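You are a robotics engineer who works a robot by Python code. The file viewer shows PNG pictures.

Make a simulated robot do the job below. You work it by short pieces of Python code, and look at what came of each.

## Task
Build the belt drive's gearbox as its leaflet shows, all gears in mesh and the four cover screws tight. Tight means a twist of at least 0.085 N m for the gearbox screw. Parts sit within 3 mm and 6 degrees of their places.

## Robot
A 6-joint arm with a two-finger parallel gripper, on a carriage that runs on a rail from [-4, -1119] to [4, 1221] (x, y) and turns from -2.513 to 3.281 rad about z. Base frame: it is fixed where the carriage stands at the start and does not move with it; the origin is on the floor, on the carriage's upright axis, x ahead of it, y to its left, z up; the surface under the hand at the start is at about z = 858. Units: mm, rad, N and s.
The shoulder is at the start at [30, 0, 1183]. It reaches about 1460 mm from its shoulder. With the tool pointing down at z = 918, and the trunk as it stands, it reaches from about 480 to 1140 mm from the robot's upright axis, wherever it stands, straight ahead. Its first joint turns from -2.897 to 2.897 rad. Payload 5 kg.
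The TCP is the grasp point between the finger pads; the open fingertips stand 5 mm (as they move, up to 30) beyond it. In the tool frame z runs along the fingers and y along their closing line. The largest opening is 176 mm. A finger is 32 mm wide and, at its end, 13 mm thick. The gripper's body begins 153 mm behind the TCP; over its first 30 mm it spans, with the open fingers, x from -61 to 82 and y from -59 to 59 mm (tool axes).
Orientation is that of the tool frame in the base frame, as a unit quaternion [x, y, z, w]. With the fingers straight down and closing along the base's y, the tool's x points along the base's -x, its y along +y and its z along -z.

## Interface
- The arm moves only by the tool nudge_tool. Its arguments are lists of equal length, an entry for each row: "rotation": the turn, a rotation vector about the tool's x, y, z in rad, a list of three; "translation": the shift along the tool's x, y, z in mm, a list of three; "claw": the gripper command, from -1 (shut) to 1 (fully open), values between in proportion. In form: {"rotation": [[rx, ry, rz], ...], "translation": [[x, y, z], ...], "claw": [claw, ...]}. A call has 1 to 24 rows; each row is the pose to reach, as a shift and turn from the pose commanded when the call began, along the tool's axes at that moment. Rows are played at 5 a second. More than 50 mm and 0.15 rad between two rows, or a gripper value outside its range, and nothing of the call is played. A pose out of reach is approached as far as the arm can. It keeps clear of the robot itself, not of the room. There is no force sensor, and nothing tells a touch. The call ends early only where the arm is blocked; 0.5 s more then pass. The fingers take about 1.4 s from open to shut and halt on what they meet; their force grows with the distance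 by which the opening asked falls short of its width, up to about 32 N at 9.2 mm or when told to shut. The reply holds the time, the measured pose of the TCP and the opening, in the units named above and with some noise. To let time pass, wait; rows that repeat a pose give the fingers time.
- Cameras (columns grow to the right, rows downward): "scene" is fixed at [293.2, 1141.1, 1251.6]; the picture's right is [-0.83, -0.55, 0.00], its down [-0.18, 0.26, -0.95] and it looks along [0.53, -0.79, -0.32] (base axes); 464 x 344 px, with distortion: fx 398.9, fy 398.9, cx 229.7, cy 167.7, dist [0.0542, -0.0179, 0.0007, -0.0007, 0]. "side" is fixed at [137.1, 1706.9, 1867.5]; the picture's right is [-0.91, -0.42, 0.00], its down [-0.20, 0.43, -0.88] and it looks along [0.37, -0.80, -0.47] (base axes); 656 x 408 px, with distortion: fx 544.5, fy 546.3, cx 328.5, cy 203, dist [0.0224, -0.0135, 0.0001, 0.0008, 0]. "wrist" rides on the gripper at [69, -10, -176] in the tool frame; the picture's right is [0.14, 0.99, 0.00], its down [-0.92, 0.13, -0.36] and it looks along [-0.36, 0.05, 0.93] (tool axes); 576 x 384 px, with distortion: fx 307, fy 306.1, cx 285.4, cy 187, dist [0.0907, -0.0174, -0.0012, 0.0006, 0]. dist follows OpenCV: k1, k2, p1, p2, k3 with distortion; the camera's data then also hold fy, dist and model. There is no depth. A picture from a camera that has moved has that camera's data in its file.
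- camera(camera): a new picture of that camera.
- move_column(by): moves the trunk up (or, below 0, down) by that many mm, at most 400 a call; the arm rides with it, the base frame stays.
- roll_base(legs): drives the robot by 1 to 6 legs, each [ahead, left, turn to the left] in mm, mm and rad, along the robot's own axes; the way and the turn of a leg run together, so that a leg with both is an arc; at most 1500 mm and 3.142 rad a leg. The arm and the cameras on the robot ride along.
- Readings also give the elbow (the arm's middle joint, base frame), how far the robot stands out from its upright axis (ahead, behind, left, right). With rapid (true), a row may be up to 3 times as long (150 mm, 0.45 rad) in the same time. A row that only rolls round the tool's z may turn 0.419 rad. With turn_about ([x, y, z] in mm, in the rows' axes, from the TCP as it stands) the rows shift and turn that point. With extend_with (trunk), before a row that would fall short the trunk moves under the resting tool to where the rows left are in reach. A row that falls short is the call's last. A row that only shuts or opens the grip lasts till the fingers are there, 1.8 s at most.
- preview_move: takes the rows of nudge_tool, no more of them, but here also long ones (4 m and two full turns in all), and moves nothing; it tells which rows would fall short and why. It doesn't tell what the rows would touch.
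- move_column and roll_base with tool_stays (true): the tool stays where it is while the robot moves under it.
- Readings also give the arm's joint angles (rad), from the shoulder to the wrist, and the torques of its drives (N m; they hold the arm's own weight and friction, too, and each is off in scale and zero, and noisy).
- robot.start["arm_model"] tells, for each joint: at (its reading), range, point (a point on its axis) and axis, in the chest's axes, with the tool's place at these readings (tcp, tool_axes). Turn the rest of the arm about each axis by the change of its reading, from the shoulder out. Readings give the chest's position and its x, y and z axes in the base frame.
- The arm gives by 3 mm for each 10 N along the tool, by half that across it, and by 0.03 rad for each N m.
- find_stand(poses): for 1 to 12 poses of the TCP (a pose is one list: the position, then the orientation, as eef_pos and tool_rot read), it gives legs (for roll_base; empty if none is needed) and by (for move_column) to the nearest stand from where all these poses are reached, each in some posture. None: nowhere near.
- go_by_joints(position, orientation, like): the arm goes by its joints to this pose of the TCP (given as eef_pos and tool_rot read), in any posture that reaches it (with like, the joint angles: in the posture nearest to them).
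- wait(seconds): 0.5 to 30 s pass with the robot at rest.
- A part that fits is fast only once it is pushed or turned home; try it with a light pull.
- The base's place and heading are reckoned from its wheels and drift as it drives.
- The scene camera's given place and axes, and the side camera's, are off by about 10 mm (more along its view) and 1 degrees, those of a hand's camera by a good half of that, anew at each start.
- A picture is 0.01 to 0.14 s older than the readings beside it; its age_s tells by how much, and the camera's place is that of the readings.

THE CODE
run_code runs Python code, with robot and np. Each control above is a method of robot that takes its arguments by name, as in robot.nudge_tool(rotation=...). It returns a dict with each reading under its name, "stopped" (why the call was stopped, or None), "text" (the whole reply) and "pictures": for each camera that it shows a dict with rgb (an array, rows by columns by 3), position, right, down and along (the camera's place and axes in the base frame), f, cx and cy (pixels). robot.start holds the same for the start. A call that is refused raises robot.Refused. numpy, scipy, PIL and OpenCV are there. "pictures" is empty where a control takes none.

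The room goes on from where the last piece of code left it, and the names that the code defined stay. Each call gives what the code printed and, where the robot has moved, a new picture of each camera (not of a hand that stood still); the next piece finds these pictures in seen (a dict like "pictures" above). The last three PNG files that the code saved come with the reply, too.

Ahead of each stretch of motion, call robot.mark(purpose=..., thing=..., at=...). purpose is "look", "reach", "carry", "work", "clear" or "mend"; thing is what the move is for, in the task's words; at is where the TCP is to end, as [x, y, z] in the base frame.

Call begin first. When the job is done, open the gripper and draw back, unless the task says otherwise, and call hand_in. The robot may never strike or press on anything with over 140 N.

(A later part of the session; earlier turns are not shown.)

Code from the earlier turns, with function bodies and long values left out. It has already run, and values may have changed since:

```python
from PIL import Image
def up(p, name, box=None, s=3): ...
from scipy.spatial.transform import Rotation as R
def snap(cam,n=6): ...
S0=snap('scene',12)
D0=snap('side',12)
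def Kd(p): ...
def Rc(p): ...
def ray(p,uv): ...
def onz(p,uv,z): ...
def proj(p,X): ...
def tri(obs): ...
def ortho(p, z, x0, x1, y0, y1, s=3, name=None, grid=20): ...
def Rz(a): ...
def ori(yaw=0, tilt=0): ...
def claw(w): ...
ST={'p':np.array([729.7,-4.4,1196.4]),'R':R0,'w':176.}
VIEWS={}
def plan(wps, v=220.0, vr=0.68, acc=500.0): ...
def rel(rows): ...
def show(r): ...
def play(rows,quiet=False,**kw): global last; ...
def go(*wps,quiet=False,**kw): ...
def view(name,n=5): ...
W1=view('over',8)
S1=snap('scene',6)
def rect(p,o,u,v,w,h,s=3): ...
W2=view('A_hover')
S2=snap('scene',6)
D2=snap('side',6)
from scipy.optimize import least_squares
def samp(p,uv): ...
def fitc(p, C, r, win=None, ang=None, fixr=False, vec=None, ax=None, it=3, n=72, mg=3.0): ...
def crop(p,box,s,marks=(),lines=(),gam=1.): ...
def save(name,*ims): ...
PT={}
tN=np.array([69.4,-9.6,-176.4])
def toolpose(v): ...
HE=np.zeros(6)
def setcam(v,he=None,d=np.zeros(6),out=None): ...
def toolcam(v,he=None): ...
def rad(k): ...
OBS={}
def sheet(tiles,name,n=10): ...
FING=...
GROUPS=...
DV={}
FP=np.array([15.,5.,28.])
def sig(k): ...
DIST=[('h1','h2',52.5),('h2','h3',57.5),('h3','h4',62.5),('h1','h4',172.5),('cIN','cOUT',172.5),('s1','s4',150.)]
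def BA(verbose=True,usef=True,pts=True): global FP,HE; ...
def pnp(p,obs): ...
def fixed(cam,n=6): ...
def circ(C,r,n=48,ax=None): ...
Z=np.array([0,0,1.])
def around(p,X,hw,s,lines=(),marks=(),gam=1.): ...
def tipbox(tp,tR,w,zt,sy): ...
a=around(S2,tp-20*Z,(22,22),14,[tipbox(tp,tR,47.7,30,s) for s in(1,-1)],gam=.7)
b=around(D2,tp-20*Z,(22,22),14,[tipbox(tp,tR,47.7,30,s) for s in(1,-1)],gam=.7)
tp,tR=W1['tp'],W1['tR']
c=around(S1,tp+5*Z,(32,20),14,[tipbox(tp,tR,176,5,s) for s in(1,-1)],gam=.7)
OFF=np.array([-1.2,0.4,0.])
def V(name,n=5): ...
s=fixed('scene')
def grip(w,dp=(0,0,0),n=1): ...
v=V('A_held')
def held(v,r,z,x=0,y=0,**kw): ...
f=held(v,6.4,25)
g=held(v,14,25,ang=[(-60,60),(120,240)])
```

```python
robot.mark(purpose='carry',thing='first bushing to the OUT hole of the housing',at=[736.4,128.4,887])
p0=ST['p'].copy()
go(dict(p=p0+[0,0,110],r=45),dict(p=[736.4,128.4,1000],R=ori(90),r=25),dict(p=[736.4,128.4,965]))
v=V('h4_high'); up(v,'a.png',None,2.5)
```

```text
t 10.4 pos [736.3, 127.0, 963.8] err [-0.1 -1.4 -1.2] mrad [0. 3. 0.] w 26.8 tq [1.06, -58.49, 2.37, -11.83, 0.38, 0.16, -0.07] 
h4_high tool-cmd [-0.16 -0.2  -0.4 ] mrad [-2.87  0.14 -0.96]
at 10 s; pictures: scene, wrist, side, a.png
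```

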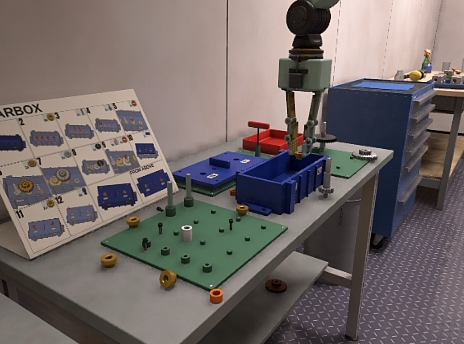

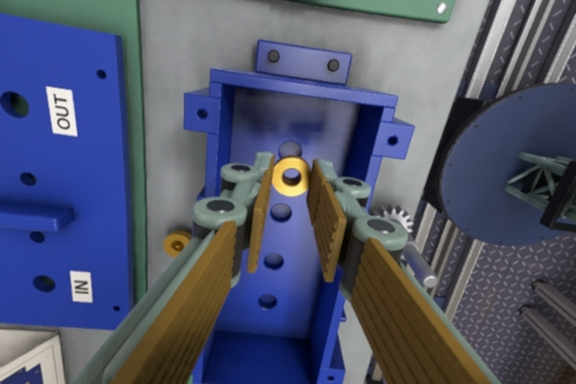

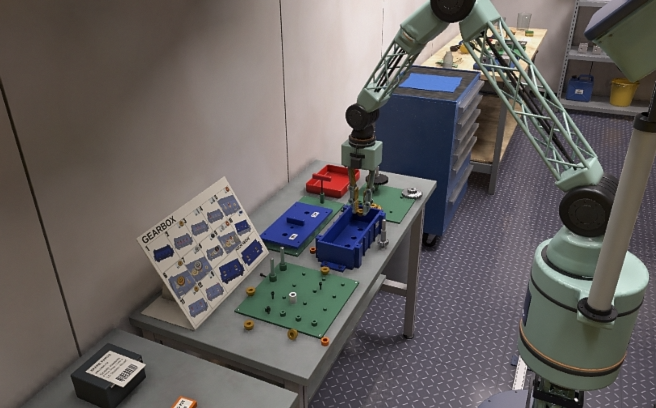

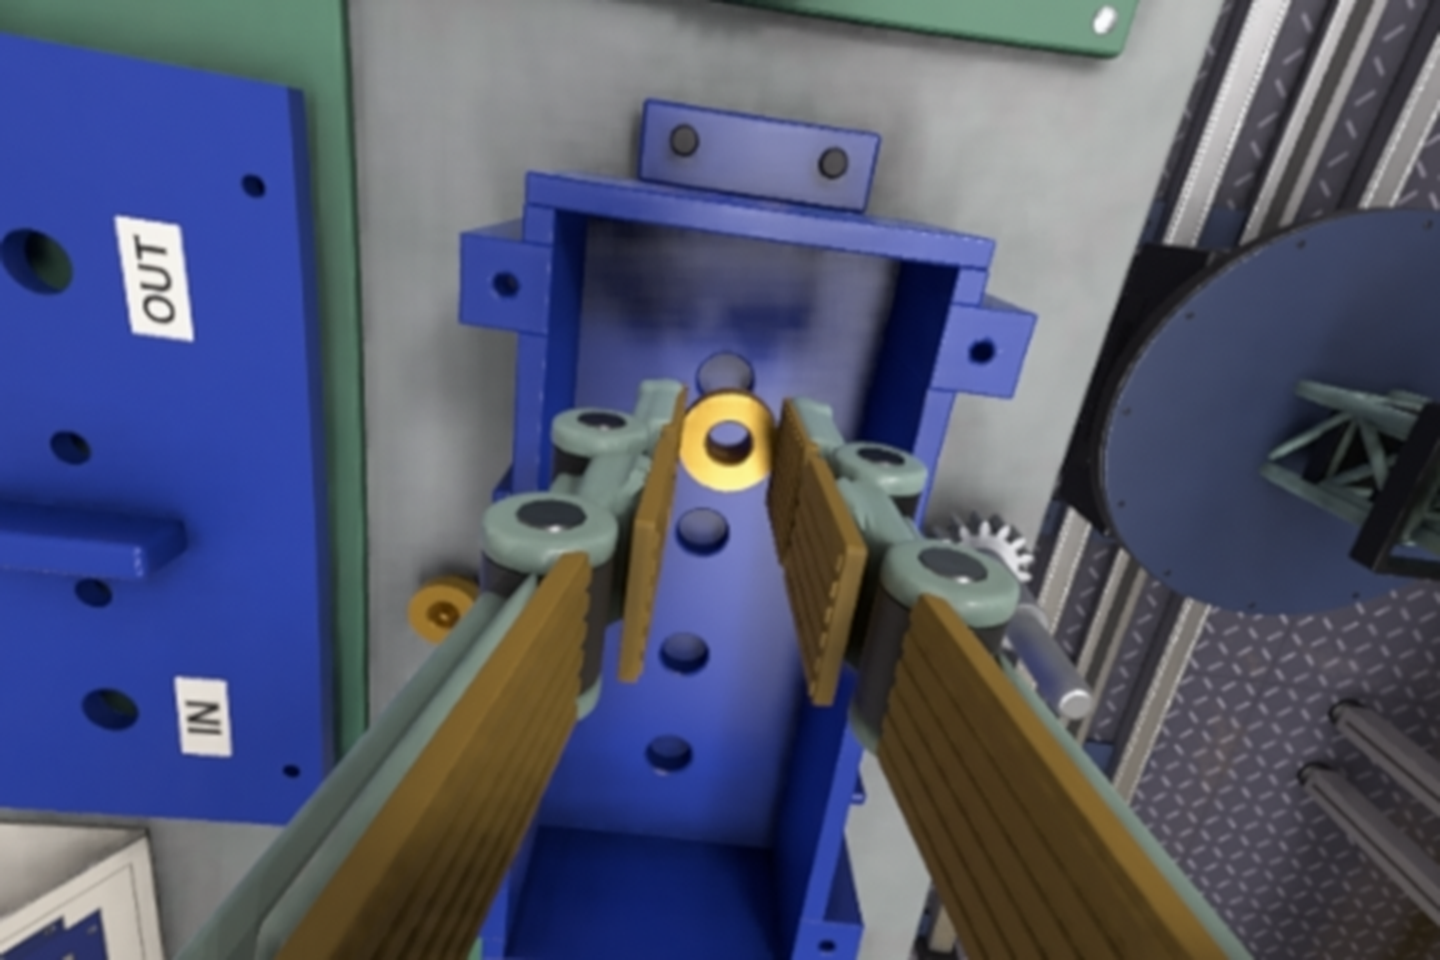

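```python
LM={k:r for k,r in dict(bNR=3.,bNL=3.,bFR=3.,bFL=3.,cNR=2.9,cNL=2.9,cFR=2.9,cFL=2.9,cOUT=9.6,cIN=9.6,cA1=5.6,cA2=5.6,h1=10.4,h2=10.4,h3=10.4,h4=10.4,s1=3.1,s2=3.1,s3=3.1,s4=3.1,white=5.9,bushB=6.25,bushC=6.25,bushE=6.25,shaft=4.6).items()}
def prior(v):
    t,Rt=toolpose(v); rd=v.get('read')
    if rd is None or 'eef_pos' not in rd: return np.zeros(6),np.array([.7,.7,.7,1.6,1.6,1.6])
    return np.r_[(np.array(rd['eef_pos'])-t)/2,(R.from_quat(rd['tool_rot'])*R.from_matrix(Rt).inv()).as_rotvec()*500],np.array([.5,.5,.5,1.2,1.2,1.2])
def locate(name,skip=(),pic=None,add=True,quiet=False):
    v=VIEWS[name]; m,sd=prior(v); d=m.copy(); setcam(v,None,d)
    for rnd in range(2):
        ob={};F={}
        for k,r in LM.items():
            if k in skip: continue
            if (PT[k]-v['position'])@v['along']<50: continue
            uv=proj(v,circ(PT[k],r+1.5,8))
            if uv.min()<1 or uv[:,0].max()>574 or uv[:,1].max()>382: continue
            mmpx=np.linalg.norm(PT[k]-v['position'])/v['f']
            f=fitc(v,PT[k],r,mg=2.)
            if f is None or abs(f['r']-r)>.55+.04*r or f['mad']>.17*mmpx or f['n']<50 or np.linalg.norm(f['C']-PT[k])>(3. if rnd==0 else 1.0): continue
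            ob[k]=f['uv'];F[k]=f
        b={a:v[a] for a in('f','fy','cx','cy','dist')}
        def fn(x):
            c=setcam(v,None,x,b)
            if not ob: return (x-m)/sd
            z=((proj(c,[PT[k] for k in ob])-np.array(list(ob.values())))/np.array([sig(k) for k in ob])[:,None]).ravel()
            return np.r_[np.sign(z)*np.sqrt(4*np.log1p(z*z/4)),(x-m)/sd]
        s=least_squares(fn,d); d=s.x; setcam(v,None,d)
    DV[name]=d; v['ob']=ob
    if add: OBS[name]=ob
    J=s.jac; cov=np.linalg.inv(J.T@J)
    if not quiet: print(name,'loc',{k:(proj(v,PT[k])[0]-u).round(1).tolist() for k,u in ob.items()},'\n  tool',v['tp'],'tool-cmd',v['tp']-v['cmd']['p'],'mrad',(R.from_matrix(v['tR'])*v['cmd']['R'].inv()).as_rotvec()*1000,'sd',np.sqrt(np.diag(cov))[:3])
    if pic:
        Image.fromarray(crop(v,(0,0,576,384),2,[(f['E'],(255,0,0)) for f in F.values()])).save(pic)
    return v
def BA(verbose=True,usef=True,pts=True,vs=None):
    global HE,FP
    vs=vs or [v for v in OBS if len(OBS[v])>=3]; ks=sorted({k for v in vs for k in OBS[v] if k in PT}); nv=len(vs); ix={k:i for i,k in enumerate(ks)}
    x0=np.r_[HE,FP,np.concatenate([DV.get(v,np.zeros(6)) for v in vs]),np.concatenate([PT[k] for k in ks])]; P0=np.array([PT[k] for k in ks])
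    base={v:{a:VIEWS[v][a] for a in('f','fy','cx','cy','dist')} for v in vs}; pr={v:prior(VIEWS[v]) for v in vs}
    if 'start' in pr: pr['start']=(np.zeros(6),np.array([2,3,.7,1.6,1.6,5]))
    def f(x,det=False):
        he=x[:6]; fp=x[6:9]; dv=x[9:9+6*nv].reshape(nv,6); X=x[9+6*nv:].reshape(-1,3); out=[he/np.array([4,4,4,8,8,8.])]; D={}
        for i,v in enumerate(vs):
            c=setcam(VIEWS[v],he,dv[i],base[v]); kk=[k for k in OBS[v] if k in ix]
            e=proj(c,X[[ix[k] for k in kk]])-np.array([OBS[v][k] for k in kk]); D[v]=dict(zip(kk,e))
            z=(e/np.array([sig(k) for k in kk])[:,None]).ravel(); out.append(np.sign(z)*np.sqrt(4*np.log1p(z*z/4)))
            out.append((dv[i]-pr[v][0])/pr[v][1])
        for g in GROUPS:
            z=X[[ix[k] for k in g if k in ix],2]
            if len(z)>1: out.append((z-z.mean())/.15)
        out.append([(np.linalg.norm(X[ix[a]]-X[ix[b]])-d)/.2 for a,b,d in DIST if a in ix and b in ix])
        out.append(((X-P0)/50).ravel())
        tc=toolcam(base[vs[0]],he); e=np.array([proj(tc,[sx*fp[0],sy*w/2,fp[1] if t=='o' else fp[2]])[0]-uv for t,w,sx,sy,uv in FING]); D['fing']=e
        out.append(e.ravel()/(.6 if usef else 60)); out.append([(fp[1]-5)/.7])
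        return D if det else np.concatenate(out)
    s=least_squares(f,x0,method='lm',x_scale=1.,xtol=1e-6,ftol=1e-6); x=s.x; HE=x[:6]; FP=x[6:9]
    cov=np.linalg.inv(s.jac.T@s.jac); sd=np.sqrt(np.diag(cov))
    for i,v in enumerate(vs): DV[v]=x[9+6*i:15+6*i]
    for v in VIEWS: setcam(VIEWS[v],HE,DV.get(v,np.zeros(6)))
    for k in ks: PT[k]=x[9+6*nv:].reshape(-1,3)[ix[k]]
    D=f(x,True); print('HE',HE,'sd',sd[:6],'FP',FP,sd[6:9],'cost',round(2*s.cost,1),len(s.fun)-len(x))
    if verbose:
        for v in vs:
            e=np.array(list(D[v].values())); print(v,(DV[v]-pr[v][0]).round(1),'rms',np.sqrt((e**2).mean()).round(2),{k:a.round(1).tolist() for k,a in D[v].items() if np.linalg.norm(a)>.5}, 'tool-cmd',VIEWS[v]['tp']-VIEWS[v]['cmd']['p'],(R.from_matrix(VIEWS[v]['tR'])*VIEWS[v]['cmd']['R'].inv()).as_rotvec()*1000)
    if pts:
        for k in ks: print(k,PT[k],sd[9+6*nv:].reshape(-1,3)[ix[k]])
v=locate('h4_high',pic='a.png')
# flange bolts as more landmarks
v=VIEWS['h4_high']
for k,o in dict(f1=[('h4_high',(684,140)),('start',(793,347))],f2=[('h4_high',(833,163)),('start',(807,271))],f3=[('A_hover',(687,537)),('A_down',(684,683))],f4=[('A_hover',(673,631)),('A_down',(665,807))]).items():
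    o=[(n,np.array(u)/2.5-.5) for n,u in o]; C=tri([(VIEWS[n],u) for n,u in o]); print(k,C)
BA()
```

```text
h4_high loc {'bNR': [-0.1, 0.1], 'bNL': [0.2, 0.2], 'bFR': [-0.1, 0.1], 'cNR': [-0.0, -0.1], 'cNL': [0.1, 0.1], 'cIN': [0.1, -0.2], 'cA1': [0.0, 0.1], 'cA2': [-0.2, -0.2], 'h1': [0.1, -0.1], 'h2': [0.1, -0.1], 'h3': [-0.0, -0.1], 'bushC': [-0.0, 0.0]} 
  tool [736.76 126.54 964.25] tool-cmd [ 0.36 -1.86 -0.75] mrad [-3.31  2.21 -0.11] sd [0.09 0.09 0.14]
f1 (array([761.21,  49.05, 859.08]), [0.24, 0.24])
f2 (array([711.14,  49.2 , 859.65]), [0.12, 0.12])
f3 (array([710.57, 367.91, 861.81]), [0.22, 0.22])
f4 (array([761.3 , 367.68, 860.84]), [0.32, 0.32])
HE [ 0.48 -4.04  1.27 -0.25  3.89  0.97] sd [0.3  0.32 0.77 1.05 1.14 1.68] FP [15.74  4.96 28.51] [0.16 0.69 1.12] cost 19.2 207
start [-0.1  0.2 -0.6  0.1  0.6  0. ] rms 0.06 {} tool-cmd [-0.09  0.48 -0.26] [ 0.73  0.27 -0.26]
over [ 0.1 -0.   0.3 -1.  -0.9 -0.4] rms 0.06 {} tool-cmd [-0.26  0.09  0.78] [-1.69  0.25  0.4 ]
A_hover [-0.2  0.3  0.   0.7  0.2  0.4] rms 0.04 {} tool-cmd [-1.69  0.65  0.01] [ 0.71 -1.12  0.4 ]
h4_high [ 0.2 -0.2 -0.1 -0.4  0.4 -0. ] rms 0.04 {} tool-cmd [ 0.02 -1.02 -0.89] [-1.83  1.88 -0.49]
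bFL [802.46 323.57 926.4 ] [0.44 0.41 0.9 ]
bFR [801.55  93.54 926.41] [0.45 0.41 0.91]
bNL [670.58 323.64 926.37] [0.4  0.42 0.91]
bNR [669.89  94.1  926.4 ] [0.45 0.39 0.9 ]
bushA [627.63 371.02 865.72] [0.53 0.56 1.18]
bushB [742.56 416.62 873.3 ] [0.69 0.68 1.34]
bushC [835.46 239.57 865.72] [0.59 0.65 1.18]
bushE [831.14 728.84 865.72] [1.2  1.31 1.19]
cA1 [956.17 236.88 878.17] [0.5  0.58 1.  ]
cA2 [955.98 179.51 878.19] [0.51 0.57 1.  ]
cFL [1022.31  312.91  878.19] [0.64 0.72 1.  ]
cFR [1021.72   82.95  878.17] [0.67 0.7  1.  ]
cIN [956.35 289.43 878.17] [0.5  0.58 0.99]
cNL [890.42 313.26 878.19] [0.47 0.51 0.99]
cNR [889.72  83.54 878.17] [0.51 0.49 1.  ]
cOUT [955.82 116.98 878.18] [0.55 0.58 1.  ]
h1 [736.55 300.06 862.57] [0.41 0.39 0.92]
h2 [736.39 247.59 862.59] [0.39 0.38 0.92]
h3 [736.18 190.1  862.58] [0.39 0.37 0.92]
h4 [736.01 127.6  862.56] [0.44 0.38 0.92]
m1a [635.34 417.86 853.9 ] [0.59 0.7  1.43]
m1b [896.92 417.01 854.52] [1.7  0.86 2.1 ]
m2a [634.17   0.38 854.42] [0.72 0.79 2.11]
m3a [879.72 349.18 854.28] [1.55 0.69 2.03]
m3c [1039.14  -38.24  856.24] [2.03 1.22 2.68]
s1 [667.53 648.6  867.79] [0.82 0.82 1.11]
s2 [717.42 648.5  867.77] [0.83 0.79 1.1 ]
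s3 [767.41 648.32 867.77] [0.86 0.78 1.1 ]
s4 [817.51 648.25 867.78] [0.85 0.75 1.08]
shaft [629.83 184.29 956.35] [0.42 0.47 0.98]
white [768.91 583.16 882.8 ] [0.84 0.84 1.25]
at 10 s; pictures: a.png
```

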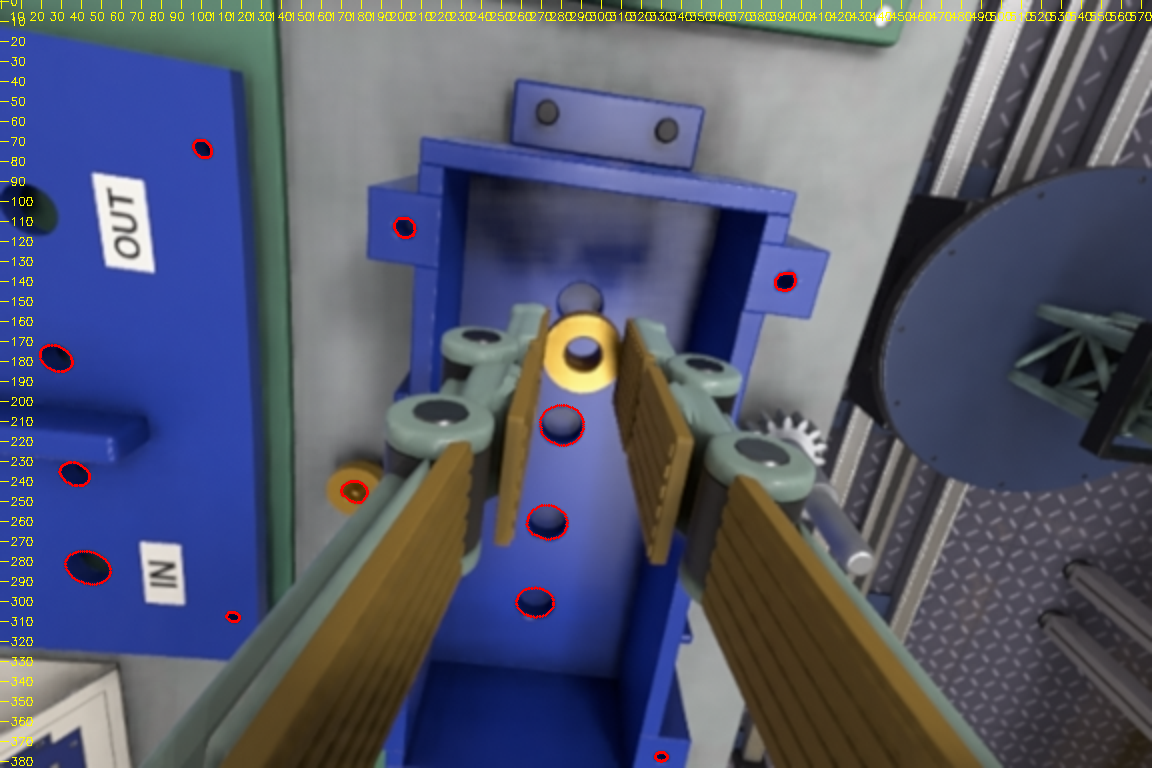

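```python
v=VIEWS['h4_high']
f=held(v,6.3,25.3); g=held(v,14,25.3,ang=[(-60,60),(120,240)]); g2=held(v,14,25.3,ang=[(120,240)],fixr=True); b=held(v,5.2,42,x=1.5,ang=[(110,250)],fixr=True,win=1.5)
save('a.png',crop(v,(262,135,322,230),12,[(f['E'],(255,0,0)),(g['E'],(255,0,0)),(b['E'],(0,255,0))]))
for n in('A_down','A_held'): locate(n,add=False)
```

```text
held r 6.3 -> [ 1.53 -0.03 25.3 ] 6.77 mad 0.05 72
held r 14 -> [ 1.36  0.01 25.3 ] 14.18 mad 0.05 48
held r 14 -> [ 1.14 -0.02 25.3 ] 14 mad 0.05 24
held r 5.2 -> [ 0.22  0.4  42.  ] 5.2 mad 0.17 28
A_down loc {} 
  tool [628.53 370.15 891.24] tool-cmd [-0.37 -0.25  1.64] mrad [-0.93  3.56 -0.13] sd [0.5 0.5 0.5]
A_held loc {} 
  tool [630.38 370.64 890.9 ] tool-cmd [ 1.48 -0.36  1.3 ] mrad [-2.22  3.23  0.06] sd [0.5 0.5 0.5]
at 10 s; pictures: a.png
```

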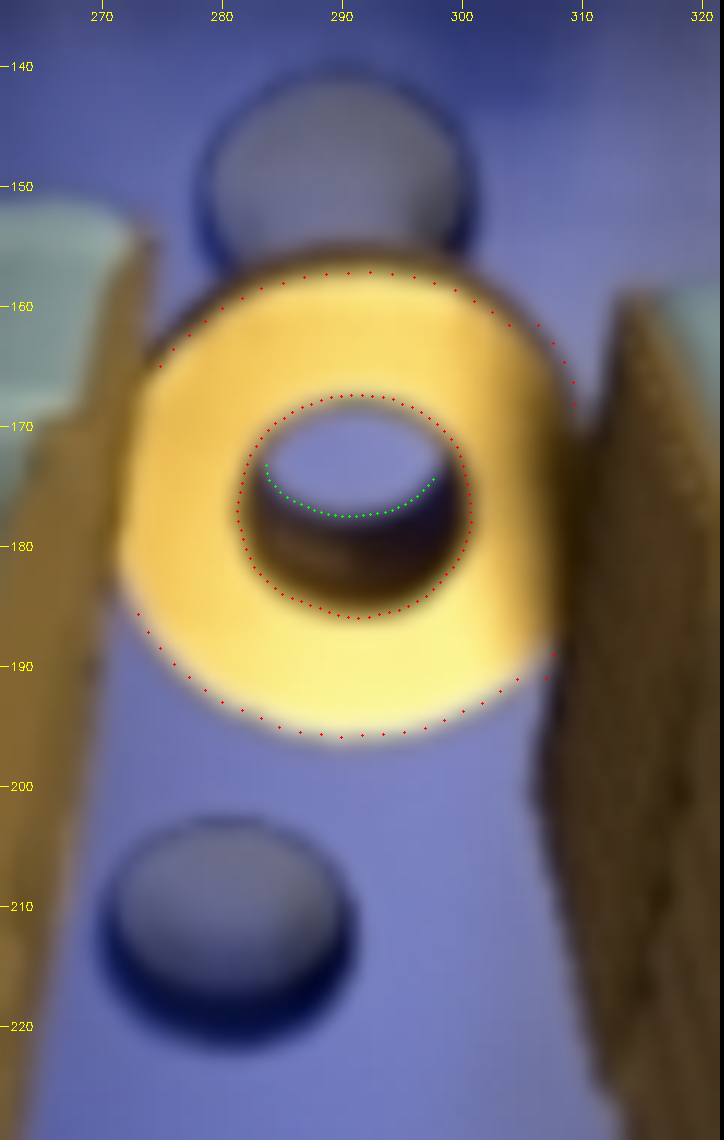

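```python
def align(v,hp,target,label=''):
    X=v['tp']+v['tR']@np.array(hp,float); e=np.array(target,float)-X; print(label,'part at',X,'to go',e); return e
H=np.array([1.5,0,42.3])
go(dict(p=[736.0,129.8,907.5],v=120))
V('h4_low'); v=locate('h4_low',pic='a.png'); e=align(v,H,PT['h4'])
```

```text
t 12.1 pos [734.7, 128.5, 908.5] err [-1.3 -1.3  1. ] mrad [ 0.  3. -1.] w 26.8 tq [1.59, -62.45, 2.67, -10.1, 0.33, 0.22, 0.01] 
h4_low tool-cmd [-1.57  0.73 -0.76] mrad [ 0.07  3.23 -1.47]
h4_low loc {'bFR': [-0.0, 0.1], 'cNR': [-0.1, -0.0], 'cNL': [-0.0, 0.0], 'h1': [-0.0, -0.1], 'h2': [-0.1, 0.0], 'h3': [0.1, -0.2], 'bushC': [0.5, 0.5]} 
  tool [735.88 129.4  907.92] tool-cmd [-0.12 -0.4   0.42] mrad [-1.17  1.49 -1.22] sd [0.08 0.08 0.15]
 part at [735.82 127.85 865.62] to go [ 0.19 -0.26 -3.05]
at 12 s; pictures: scene, wrist, side, a.png
```

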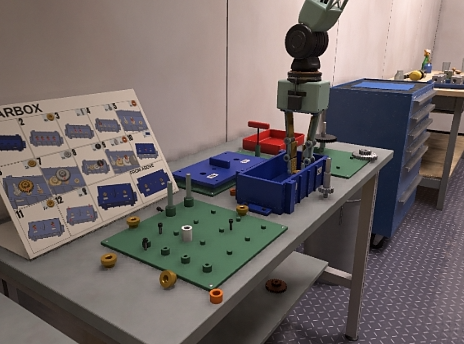

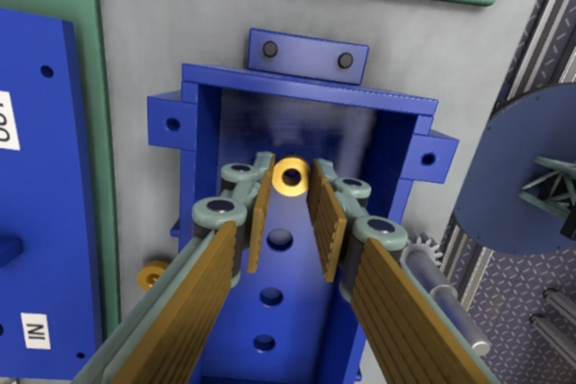

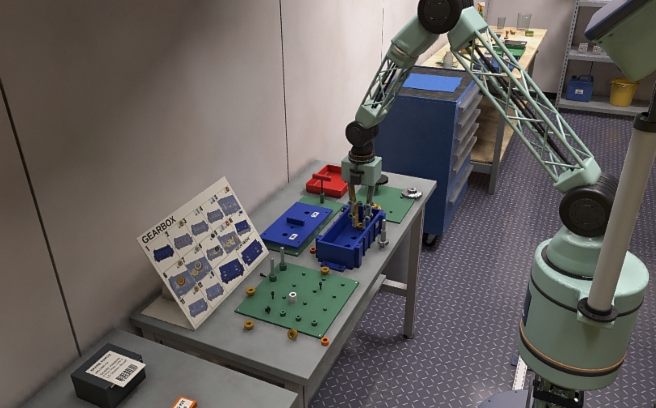

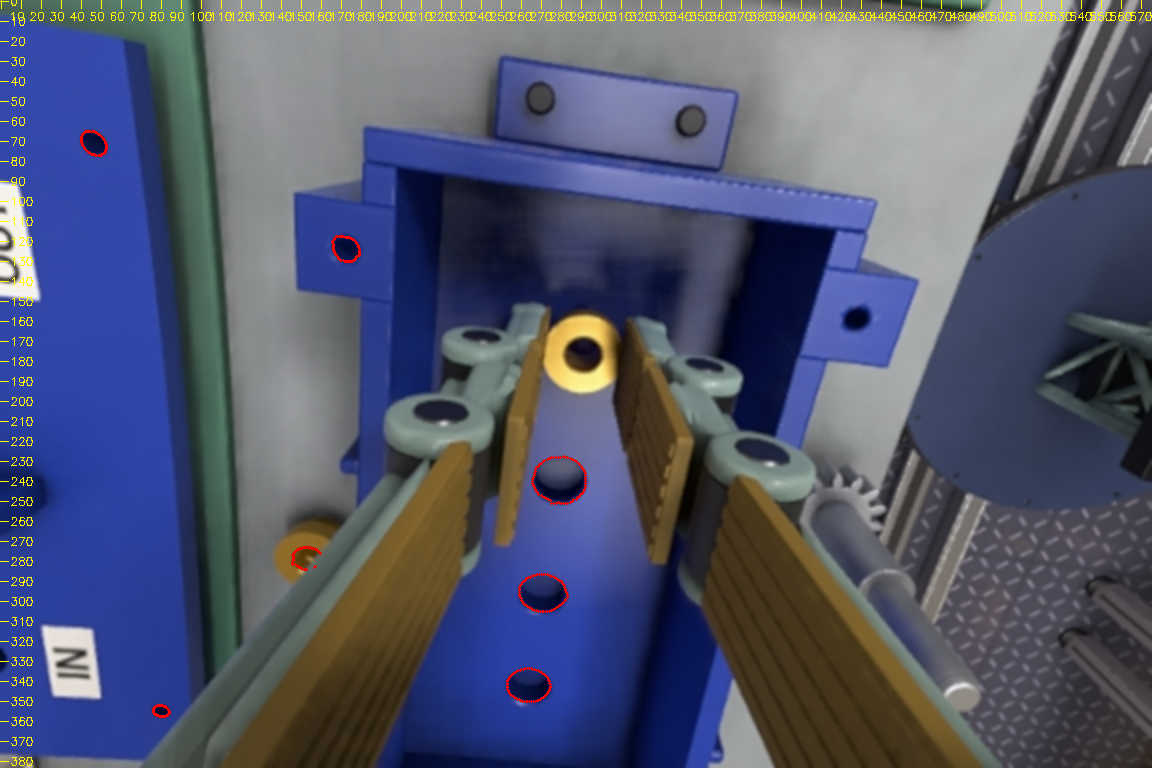

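```python
robot.mark(purpose='work',thing='press the first bushing home',at=[736.1,129.1,893])
go(dict(p=ST['p']+[.2,-.25,-14.5],v=25))
V('h4_in'); v=locate('h4_in',skip=['bushC'],add=False); f=held(v,6.5,25.3); g=held(v,14,25.3,ang=[(-60,60),(120,240)]); e=align(v,[1.5,0,25.3],PT['h4'])
save('a.png',crop(v,(250,135,335,230),9,[(f['E'],(255,0,0)),(g['E'],(255,0,0))]))
```

```text
t 13.2 pos [735.4, 130.2, 897.0] err [-0.8   0.65  4.  ] mrad [-1.  4. -1.] w 26.8 tq [2.11, -58.72, 2.15, -9.34, 0.49, -0.39, -0.28] 
h4_in tool-cmd [-0.98  0.24  4.78] mrad [-2.35  3.86 -0.04]
h4_in loc {'bNR': [-0.1, 0.1], 'bFR': [0.2, -0.1], 'cNR': [-0.1, 0.1], 'cNL': [-0.1, 0.2], 'h1': [-0.0, -0.2], 'h2': [-0.0, -0.1], 'h3': [0.0, -0.5]} 
  tool [736.26 128.96 896.6 ] tool-cmd [ 0.06 -0.59  3.6 ] mrad [-2.26  1.19 -1.35] sd [0.05 0.05 0.1 ]
held r 6.5 -> [ 1.29 -0.01 25.3 ] 6.64 mad 0.04 72
held r 14 -> [ 1.32  0.04 25.3 ] 14.23 mad 0.04 48
 part at [736.22 127.4  871.3 ] to go [-0.22  0.2  -8.74]
at 13 s; pictures: scene, wrist, side, a.png
```

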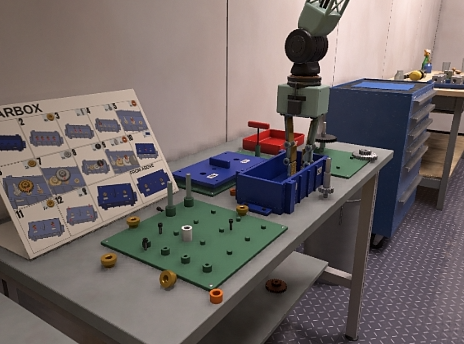

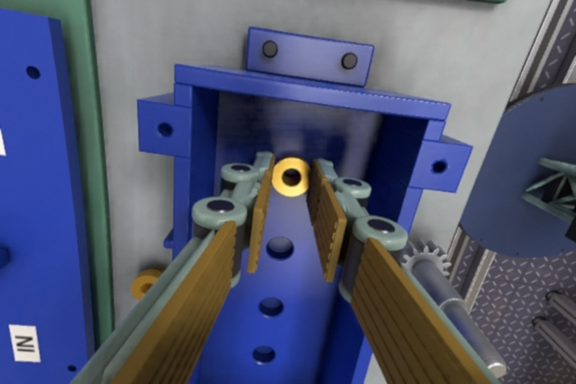

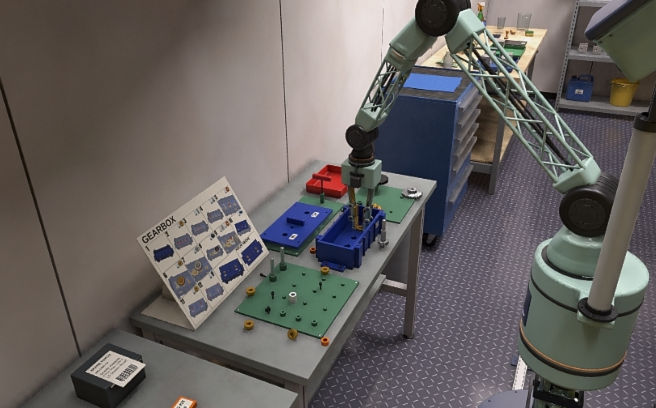

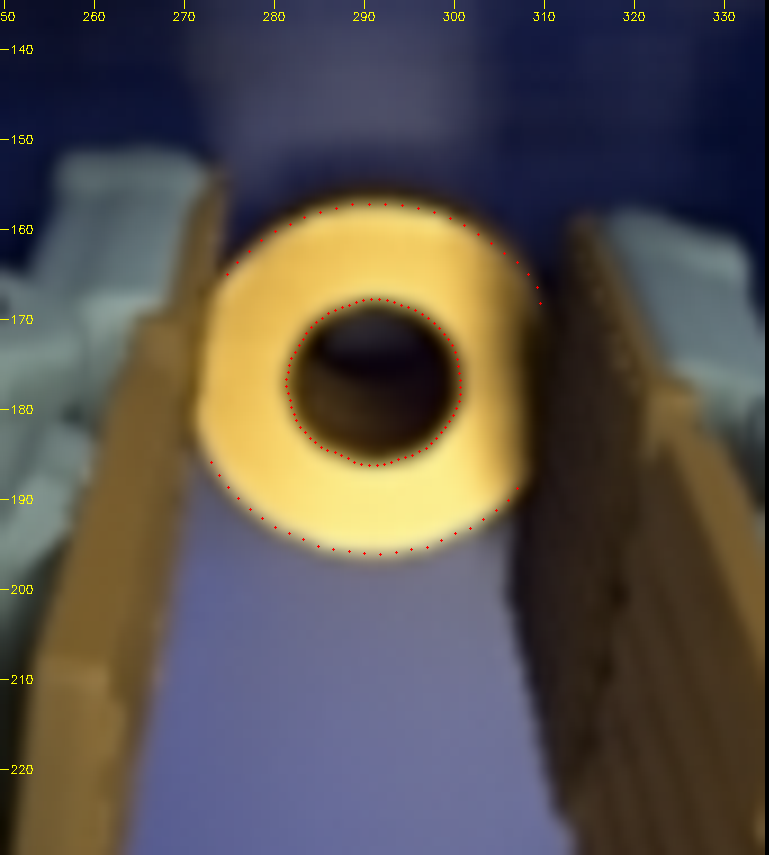

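```python
go(dict(p=ST['p']+[0,0,-5],v=15))
V('h4_in2'); v=locate('h4_in2',skip=['bushC'],add=False); f=held(v,6.5,25.3); g=held(v,14,25.3,ang=[(-60,60),(120,240)]); e=align(v,[1.5,0,25.3],PT['h4'])
```

```text
t 13.8 pos [735.4, 130.2, 897.0] err [-0.8   0.65  9.  ] mrad [-3.  3. -1.] w 26.8 tq [1.72, -50.3, 1.72, -7.28, 0.17, -0.39, 0.03] 
h4_in2 tool-cmd [-0.95  0.26  9.77] mrad [-2.22  2.63 -0.13]
h4_in2 loc {'bNR': [-0.0, 0.1], 'bFR': [0.1, -0.0], 'cNR': [-0.0, 0.0], 'cNL': [-0.0, 0.1], 'h1': [-0.0, -0.2], 'h2': [-0.1, -0.0], 'h3': [0.0, -0.5]} 
  tool [736.28 129.04 896.51] tool-cmd [ 0.08 -0.51  8.51] mrad [-3.59  1.45 -1.8 ] sd [0.05 0.05 0.09]
held r 6.5 -> [ 1.27  0.01 25.3 ] 6.64 mad 0.04 72
held r 14 -> [ 1.33  0.03 25.3 ] 14.22 mad 0.03 48
 part at [736.24 127.45 871.22] to go [-0.23  0.15 -8.65]
at 14 s; pictures: scene, wrist, side
```

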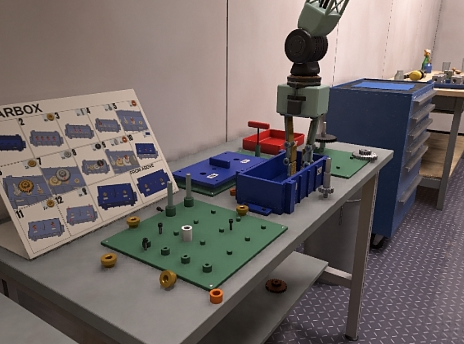

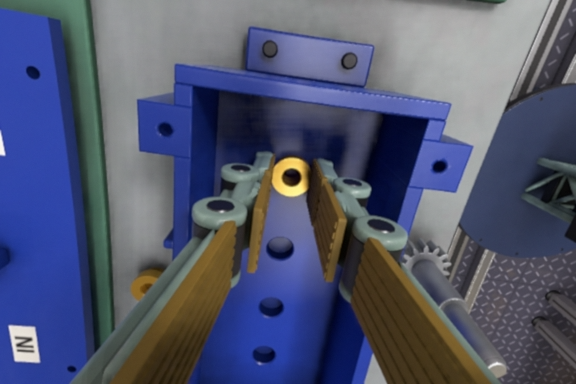

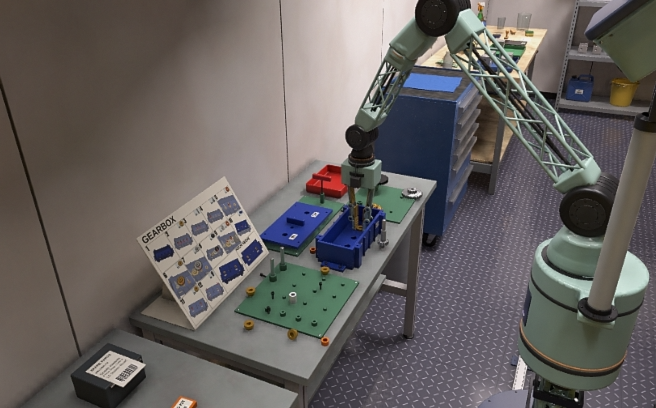

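```python
robot.mark(purpose='work',thing='light pull on the first bushing',at=[736.2,129.1,897])
go(dict(p=[ST['p'][0],ST['p'][1],899.0],v=30))
V('h4_pull'); v=locate('h4_pull',skip=['bushC'],add=False); f=held(v,6.5,25.3); g=held(v,14,25.3,ang=[(-60,60),(120,240)]); e=align(v,[1.5,0,25.3],PT['h4'])
save('a.png',around(S0,[705,712,862],16,20,gam=.7),around(D0,[705,712,862],14,20,gam=.7))
```

```text
t 14.7 pos [735.7, 128.6, 900.0] err [-0.5  -0.95  1.  ] mrad [ 0.  3. -1.] w 26.8 tq [1.67, -63.57, 1.99, -10.44, 0.18, 0.23, 0.18] 
h4_pull tool-cmd [-0.14  0.8   1.54] mrad [-0.98  1.35 -2.83]
h4_pull loc {'bNR': [0.0, 0.1], 'bFR': [0.1, -0.1], 'cNR': [-0.1, 0.0], 'cNL': [0.1, 0.1], 'h1': [0.0, -0.2], 'h2': [-0.1, 0.0]} 
  tool [736.38 129.28 900.47] tool-cmd [ 0.18 -0.27  1.47] mrad [-1.84  0.82 -1.74] sd [0.05 0.06 0.1 ]
held r 6.5 -> [ 1.25  0.02 25.3 ] 6.63 mad 0.05 72
held r 14 -> [ 1.31  0.03 25.3 ] 14.22 mad 0.02 48
 part at [736.36 127.74 875.17] to go [ -0.35  -0.14 -12.61]
at 15 s; pictures: scene, wrist, side, a.png
```

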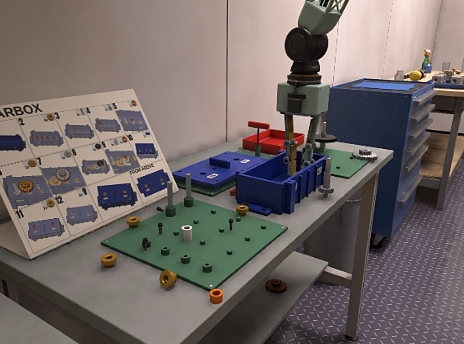

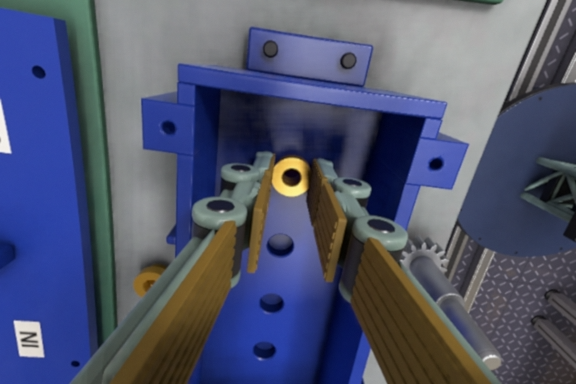

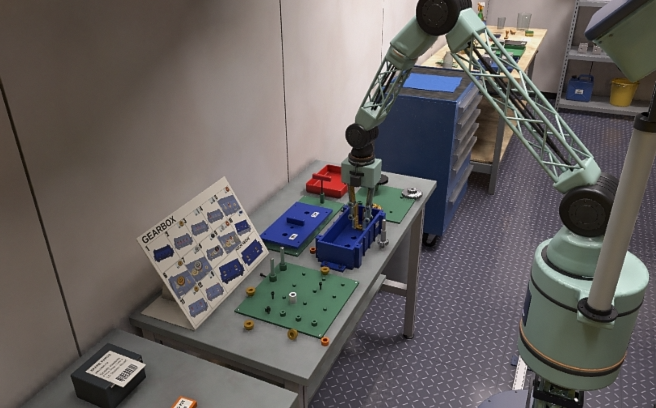

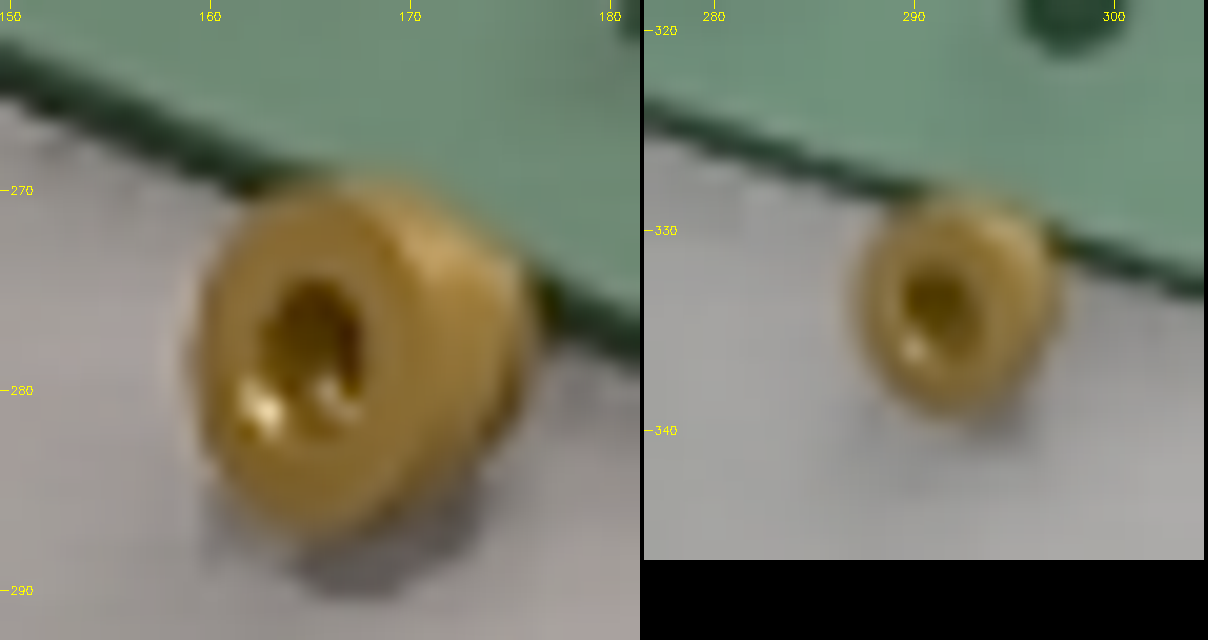

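```python
robot.mark(purpose='work',thing='press the first bushing home',at=[736.2,129.1,896])
go(dict(p=[ST['p'][0]-.1,ST['p'][1],882.0],v=25))
V('h4_in3'); v=locate('h4_in3',skip=['bushC'],add=False); f=held(v,6.5,25.3); g=held(v,14,25.3,ang=[(-60,60),(120,240)]); e=align(v,[1.5,0,25.3],PT['h4'])
```

```text
t 15.7 pos [736.2, 129.6, 894.4] err [ 0.1   0.05 12.4 ] mrad [ 0.  0. -1.] w 26.8 tq [3.51, -39.68, 2.01, -3.0, 0.11, -0.49, -0.03] 
h4_in3 tool-cmd [ 0.04  0.5  13.31] mrad [ 0.14 -0.44 -2.33]
h4_in3 loc {'bNR': [-0.1, 0.1], 'bFR': [0.1, -0.1], 'cNR': [-0.2, -0.1], 'cNL': [0.1, 0.1], 'h1': [0.1, -0.2], 'h2': [-0.0, -0.1], 'h3': [0.1, 0.4]} 
  tool [736.33 129.14 894.77] tool-cmd [ 0.23 -0.41 12.77] mrad [-1.63 -1.09 -2.08] sd [0.05 0.06 0.09]
held r 6.5 -> [ 0.69  0.11 25.3 ] 6.7 mad 0.04 72
held r 14 -> [ 0.71  0.13 25.3 ] 14.34 mad 0.04 48
 part at [736.36 127.6  869.48] to go [-0.35 -0.01 -6.91]
at 16 s; pictures: scene, wrist, side
```

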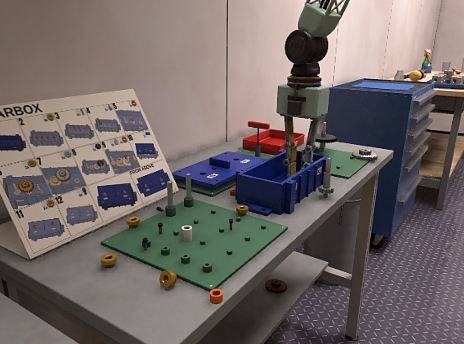

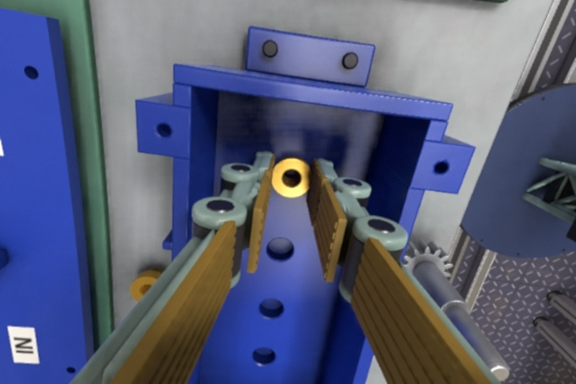

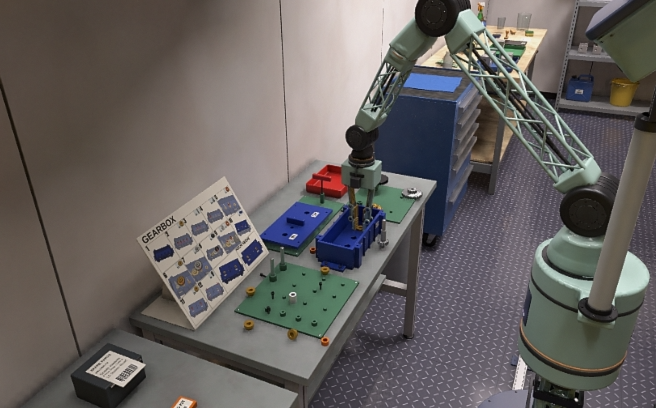

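```python
robot.mark(purpose='work',thing='light pull on the first bushing',at=[736.2,129.1,896])
go(dict(p=[ST['p'][0],ST['p'][1],895.8],v=35))
V('h4_pull2'); v=locate('h4_pull2',skip=['bushC'],add=False); f=held(v,6.5,23.6); g=held(v,14,23.6,ang=[(-60,60),(120,240)]); e=align(v,[1.3,0,23.6],PT['h4'])
```

```text
t 16.6 pos [735.3, 128.3, 896.0] err [-0.8  -1.25  0.2 ] mrad [ 1.  1. -1.] w 26.8 tq [2.66, -61.79, 2.95, -10.05, 0.06, 0.59, 0.04] 
h4_pull2 tool-cmd [ 0.01  0.53 -0.42] mrad [ 0.9   1.54 -2.63]
h4_pull2 loc {'bNR': [-0.1, 0.3], 'bFR': [0.1, -0.1], 'cNR': [-0.2, -0.1], 'cNL': [0.1, 0.1], 'h1': [0.1, -0.1], 'h2': [0.1, -0.0]} 
  tool [735.8  128.99 895.42] tool-cmd [-0.3  -0.56 -0.38] mrad [-0.44  0.2  -1.84] sd [0.05 0.06 0.1 ]
held r 6.5 -> [ 1.27 -0.02 23.6 ] 6.64 mad 0.03 72
held r 14 -> [ 1.29 -0.   23.6 ] 14.21 mad 0.04 48
 part at [735.79 127.68 871.82] to go [ 0.21 -0.08 -9.25]
at 17 s; pictures: scene, wrist, side
```

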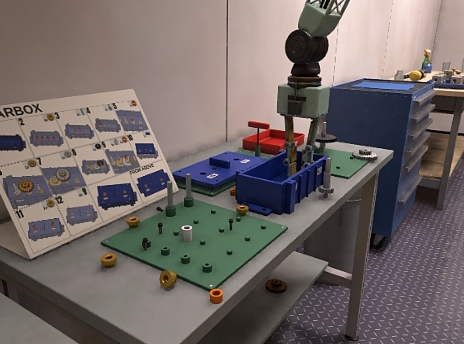

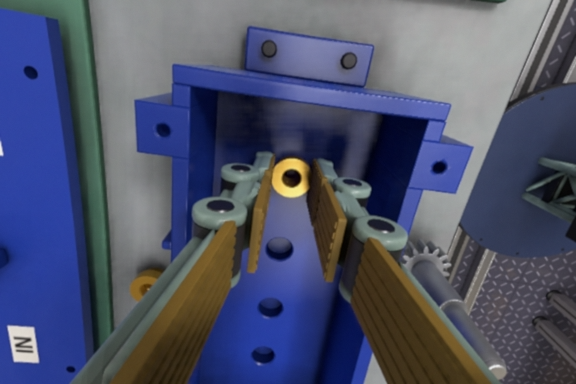

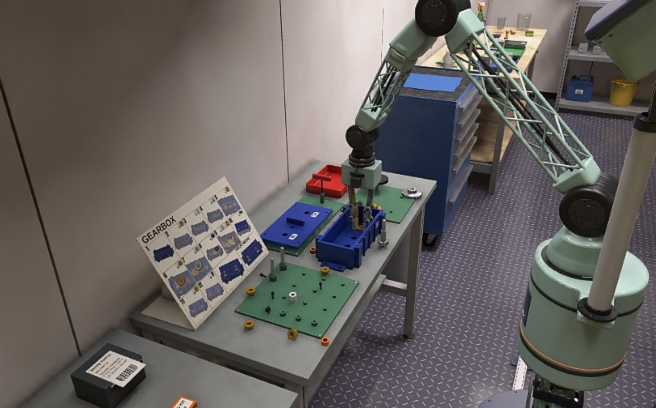

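```python
robot.mark(purpose='clear',thing='first bushing',at=[736,129,975])
grip(38,(0,0,-.6))
robot.mark(purpose='reach',thing='second bushing',at=[742.6,416.6,897])
p0=ST['p'].copy(); T=PT['bushB']
go(dict(p=[p0[0],p0[1],985],r=35),dict(p=[T[0],T[1]+.5,985],w=40,r=35),dict(p=[T[0],T[1]+.5,T[2]+23.4],v=150))
V('B_down'); v=locate('B_down',pic='a.png',add=False); f=held(v,6.5,24); g=held(v,14,24)
```

```text
t 17.4 pos [735.2, 128.8, 895.4] err [-0.9  -0.75  0.2 ] mrad [ 1.  1. -1.] w 38.1 tq [1.33, -62.66, 2.76, -9.35, 0.31, 0.1, 0.1] 
t 20.7 pos [742.0, 415.2, 896.7] err [-0.56 -1.92  0.  ] mrad [-3.  3.  3.] w 40.2 tq [1.83, -62.67, 1.75, -10.4, 0.22, 0.09, 0.04] 
B_down tool-cmd [-0.96 -1.83 -0.63] mrad [-2.27  3.04  0.95]
B_down loc {'bNL': [-0.0, -0.0], 'white': [0.0, 0.0], 'bushB': [-0.4, -0.4]} 
  tool [742.88 414.89 895.81] tool-cmd [ 0.32 -2.22 -0.89] mrad [-2.25  2.79  2.69] sd [0.12 0.07 0.17]
held r 6.5 -> [-2.6  0.7 24. ] 6.77 mad 0.03 72
held r 14 -> [-2.55  0.76 24.  ] 14.35 mad 0.04 72
at 21 s; pictures: scene, wrist, side, a.png
```

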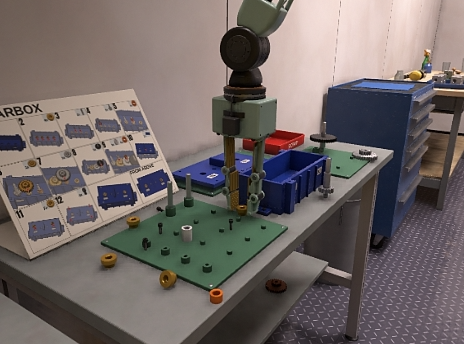

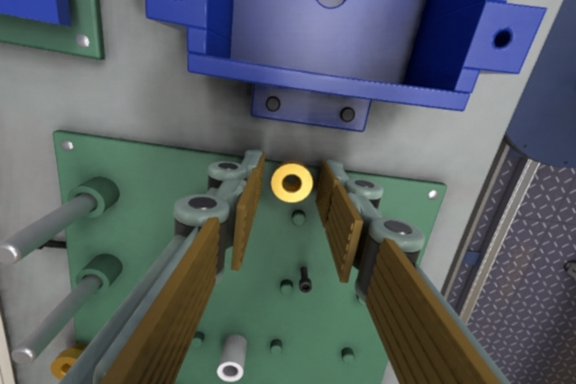

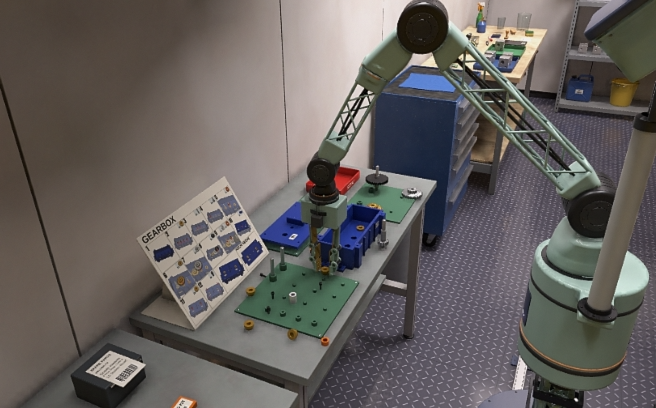

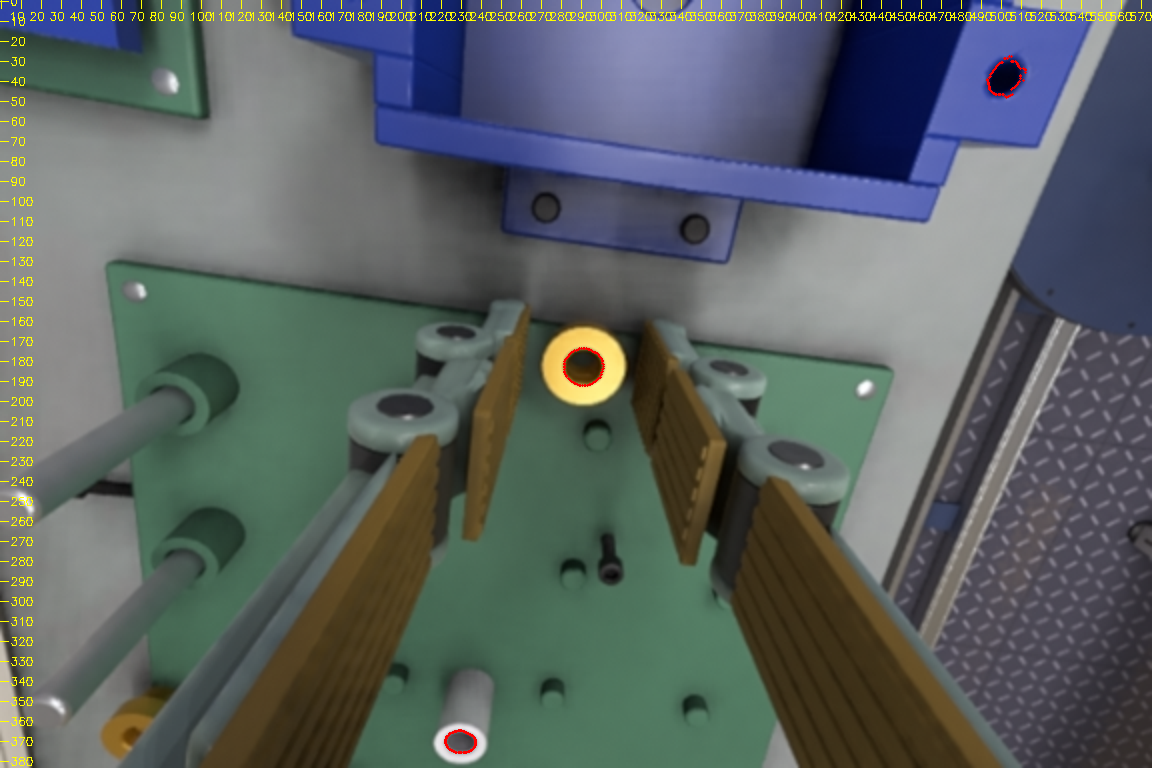

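```python
def bushz(v,z0=24,x=0):
    tc=toolcam(v); g=fitc(tc,[x,0,z0],14.2,ang=[(-55,55),(125,235)]); g=fitc(tc,g['C'],g['r'],ang=[(-55,55),(125,235)]); f=fitc(tc,g['C'],6.6); c=tc['position']
    C=(g['C']+f['C'])/2; Cz=c+(C-c)*14.21/g['r']; print('bush in hand',C,'r',round(g['r'],2),round(f['r'],2),'by size',Cz); return C,Cz
def atz(C,z):
    c=tN+HE[:3]; return c+(C-c)*(z-c[2])/(C[2]-c[2])
play([(ST['p']+[.5,1.5,1.8],ST['R'],38),(ST['p']+[.5,1.5,1.8],ST['R'],14),(ST['p']+[.5,1.5,1.8],ST['R'],14)])
V('B_held'); LM.pop('bushB'); v=locate('B_held',add=False); C,Cz=bushz(v,24,-1); print('z by table',v['tp'][2]-PT['bushB'][2])
zt=(Cz[2]+v['tp'][2]-PT['bushB'][2])/2; Ht=atz(C,zt); H=Ht+[0,0,16.5]
robot.mark(purpose='carry',thing='second bushing to its hole in the housing',at=[736.2,190,895])
def tcp_for(H,Rt,X): return np.array(X,float)-Rt.apply(H)
T=tcp_for(H,ori(90),PT['h3']+[0,0.5,3]); p0=ST['p'].copy()
go(dict(p=[p0[0],p0[1],995],r=35),dict(p=[T[0],T[1],995],r=35),dict(p=T,v=150))
V('h3_low'); v=locate('h3_low',skip=['h4','bushC']); C,Cz=bushz(v,zt,-1); H=atz(C,zt)+[0,0,16.5]; e=align(v,H,PT['h3'])
```

```text
t 21.7 pos [744.1, 418.8, 899.3] err [1.04 0.18 0.8 ] mrad [-3.  3.  0.] w 27.1 tq [1.92, -64.2, 1.97, -10.23, 0.39, 0.02, 0.08] 
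B_held tool-cmd [-0.13 -0.46  0.14] mrad [-1.3   2.61  1.66]
B_held loc {'white': [0.0, -0.1]} 
  tool [743.39 417.99 898.36] tool-cmd [ 0.34 -0.63 -0.14] mrad [-2.69  2.82  0.87] sd [0.22 0.41 0.35]
bush in hand [ 0.48 -0.15 24.  ] r 14.07 6.62 by size [-0.22 -0.01 26.  ]
z by table 25.059273989293274
t 24.6 pos [737.8, 190.5, 908.9] err [ 1.66 -0.05  1.28] mrad [-3.  3.  0.] w 27.1 tq [1.55, -61.63, 2.02, -9.99, 0.32, 0.24, 0.05] 
h3_low tool-cmd [1.85 1.11 0.43] mrad [-2.39  1.41  2.37]
h3_low loc {'bNR': [-0.0, -0.0], 'cNL': [-0.0, 0.0], 'h1': [-0.0, 0.0], 'h2': [0.1, -0.3], 'shaft': [-0.2, 0.2]} 
  tool [738.92 190.52 907.61] tool-cmd [ 2.78 -0.03 -0.01] mrad [-2.85  1.94  1.16] sd [0.09 0.06 0.12]
bush in hand [ 0.   -0.01 25.53] r 14.17 6.71 by size [-0.2   0.03 26.1 ]
 part at [738.85 190.4  865.57] to go [-2.67 -0.3  -2.99]
at 25 s; pictures: scene, wrist, side
```

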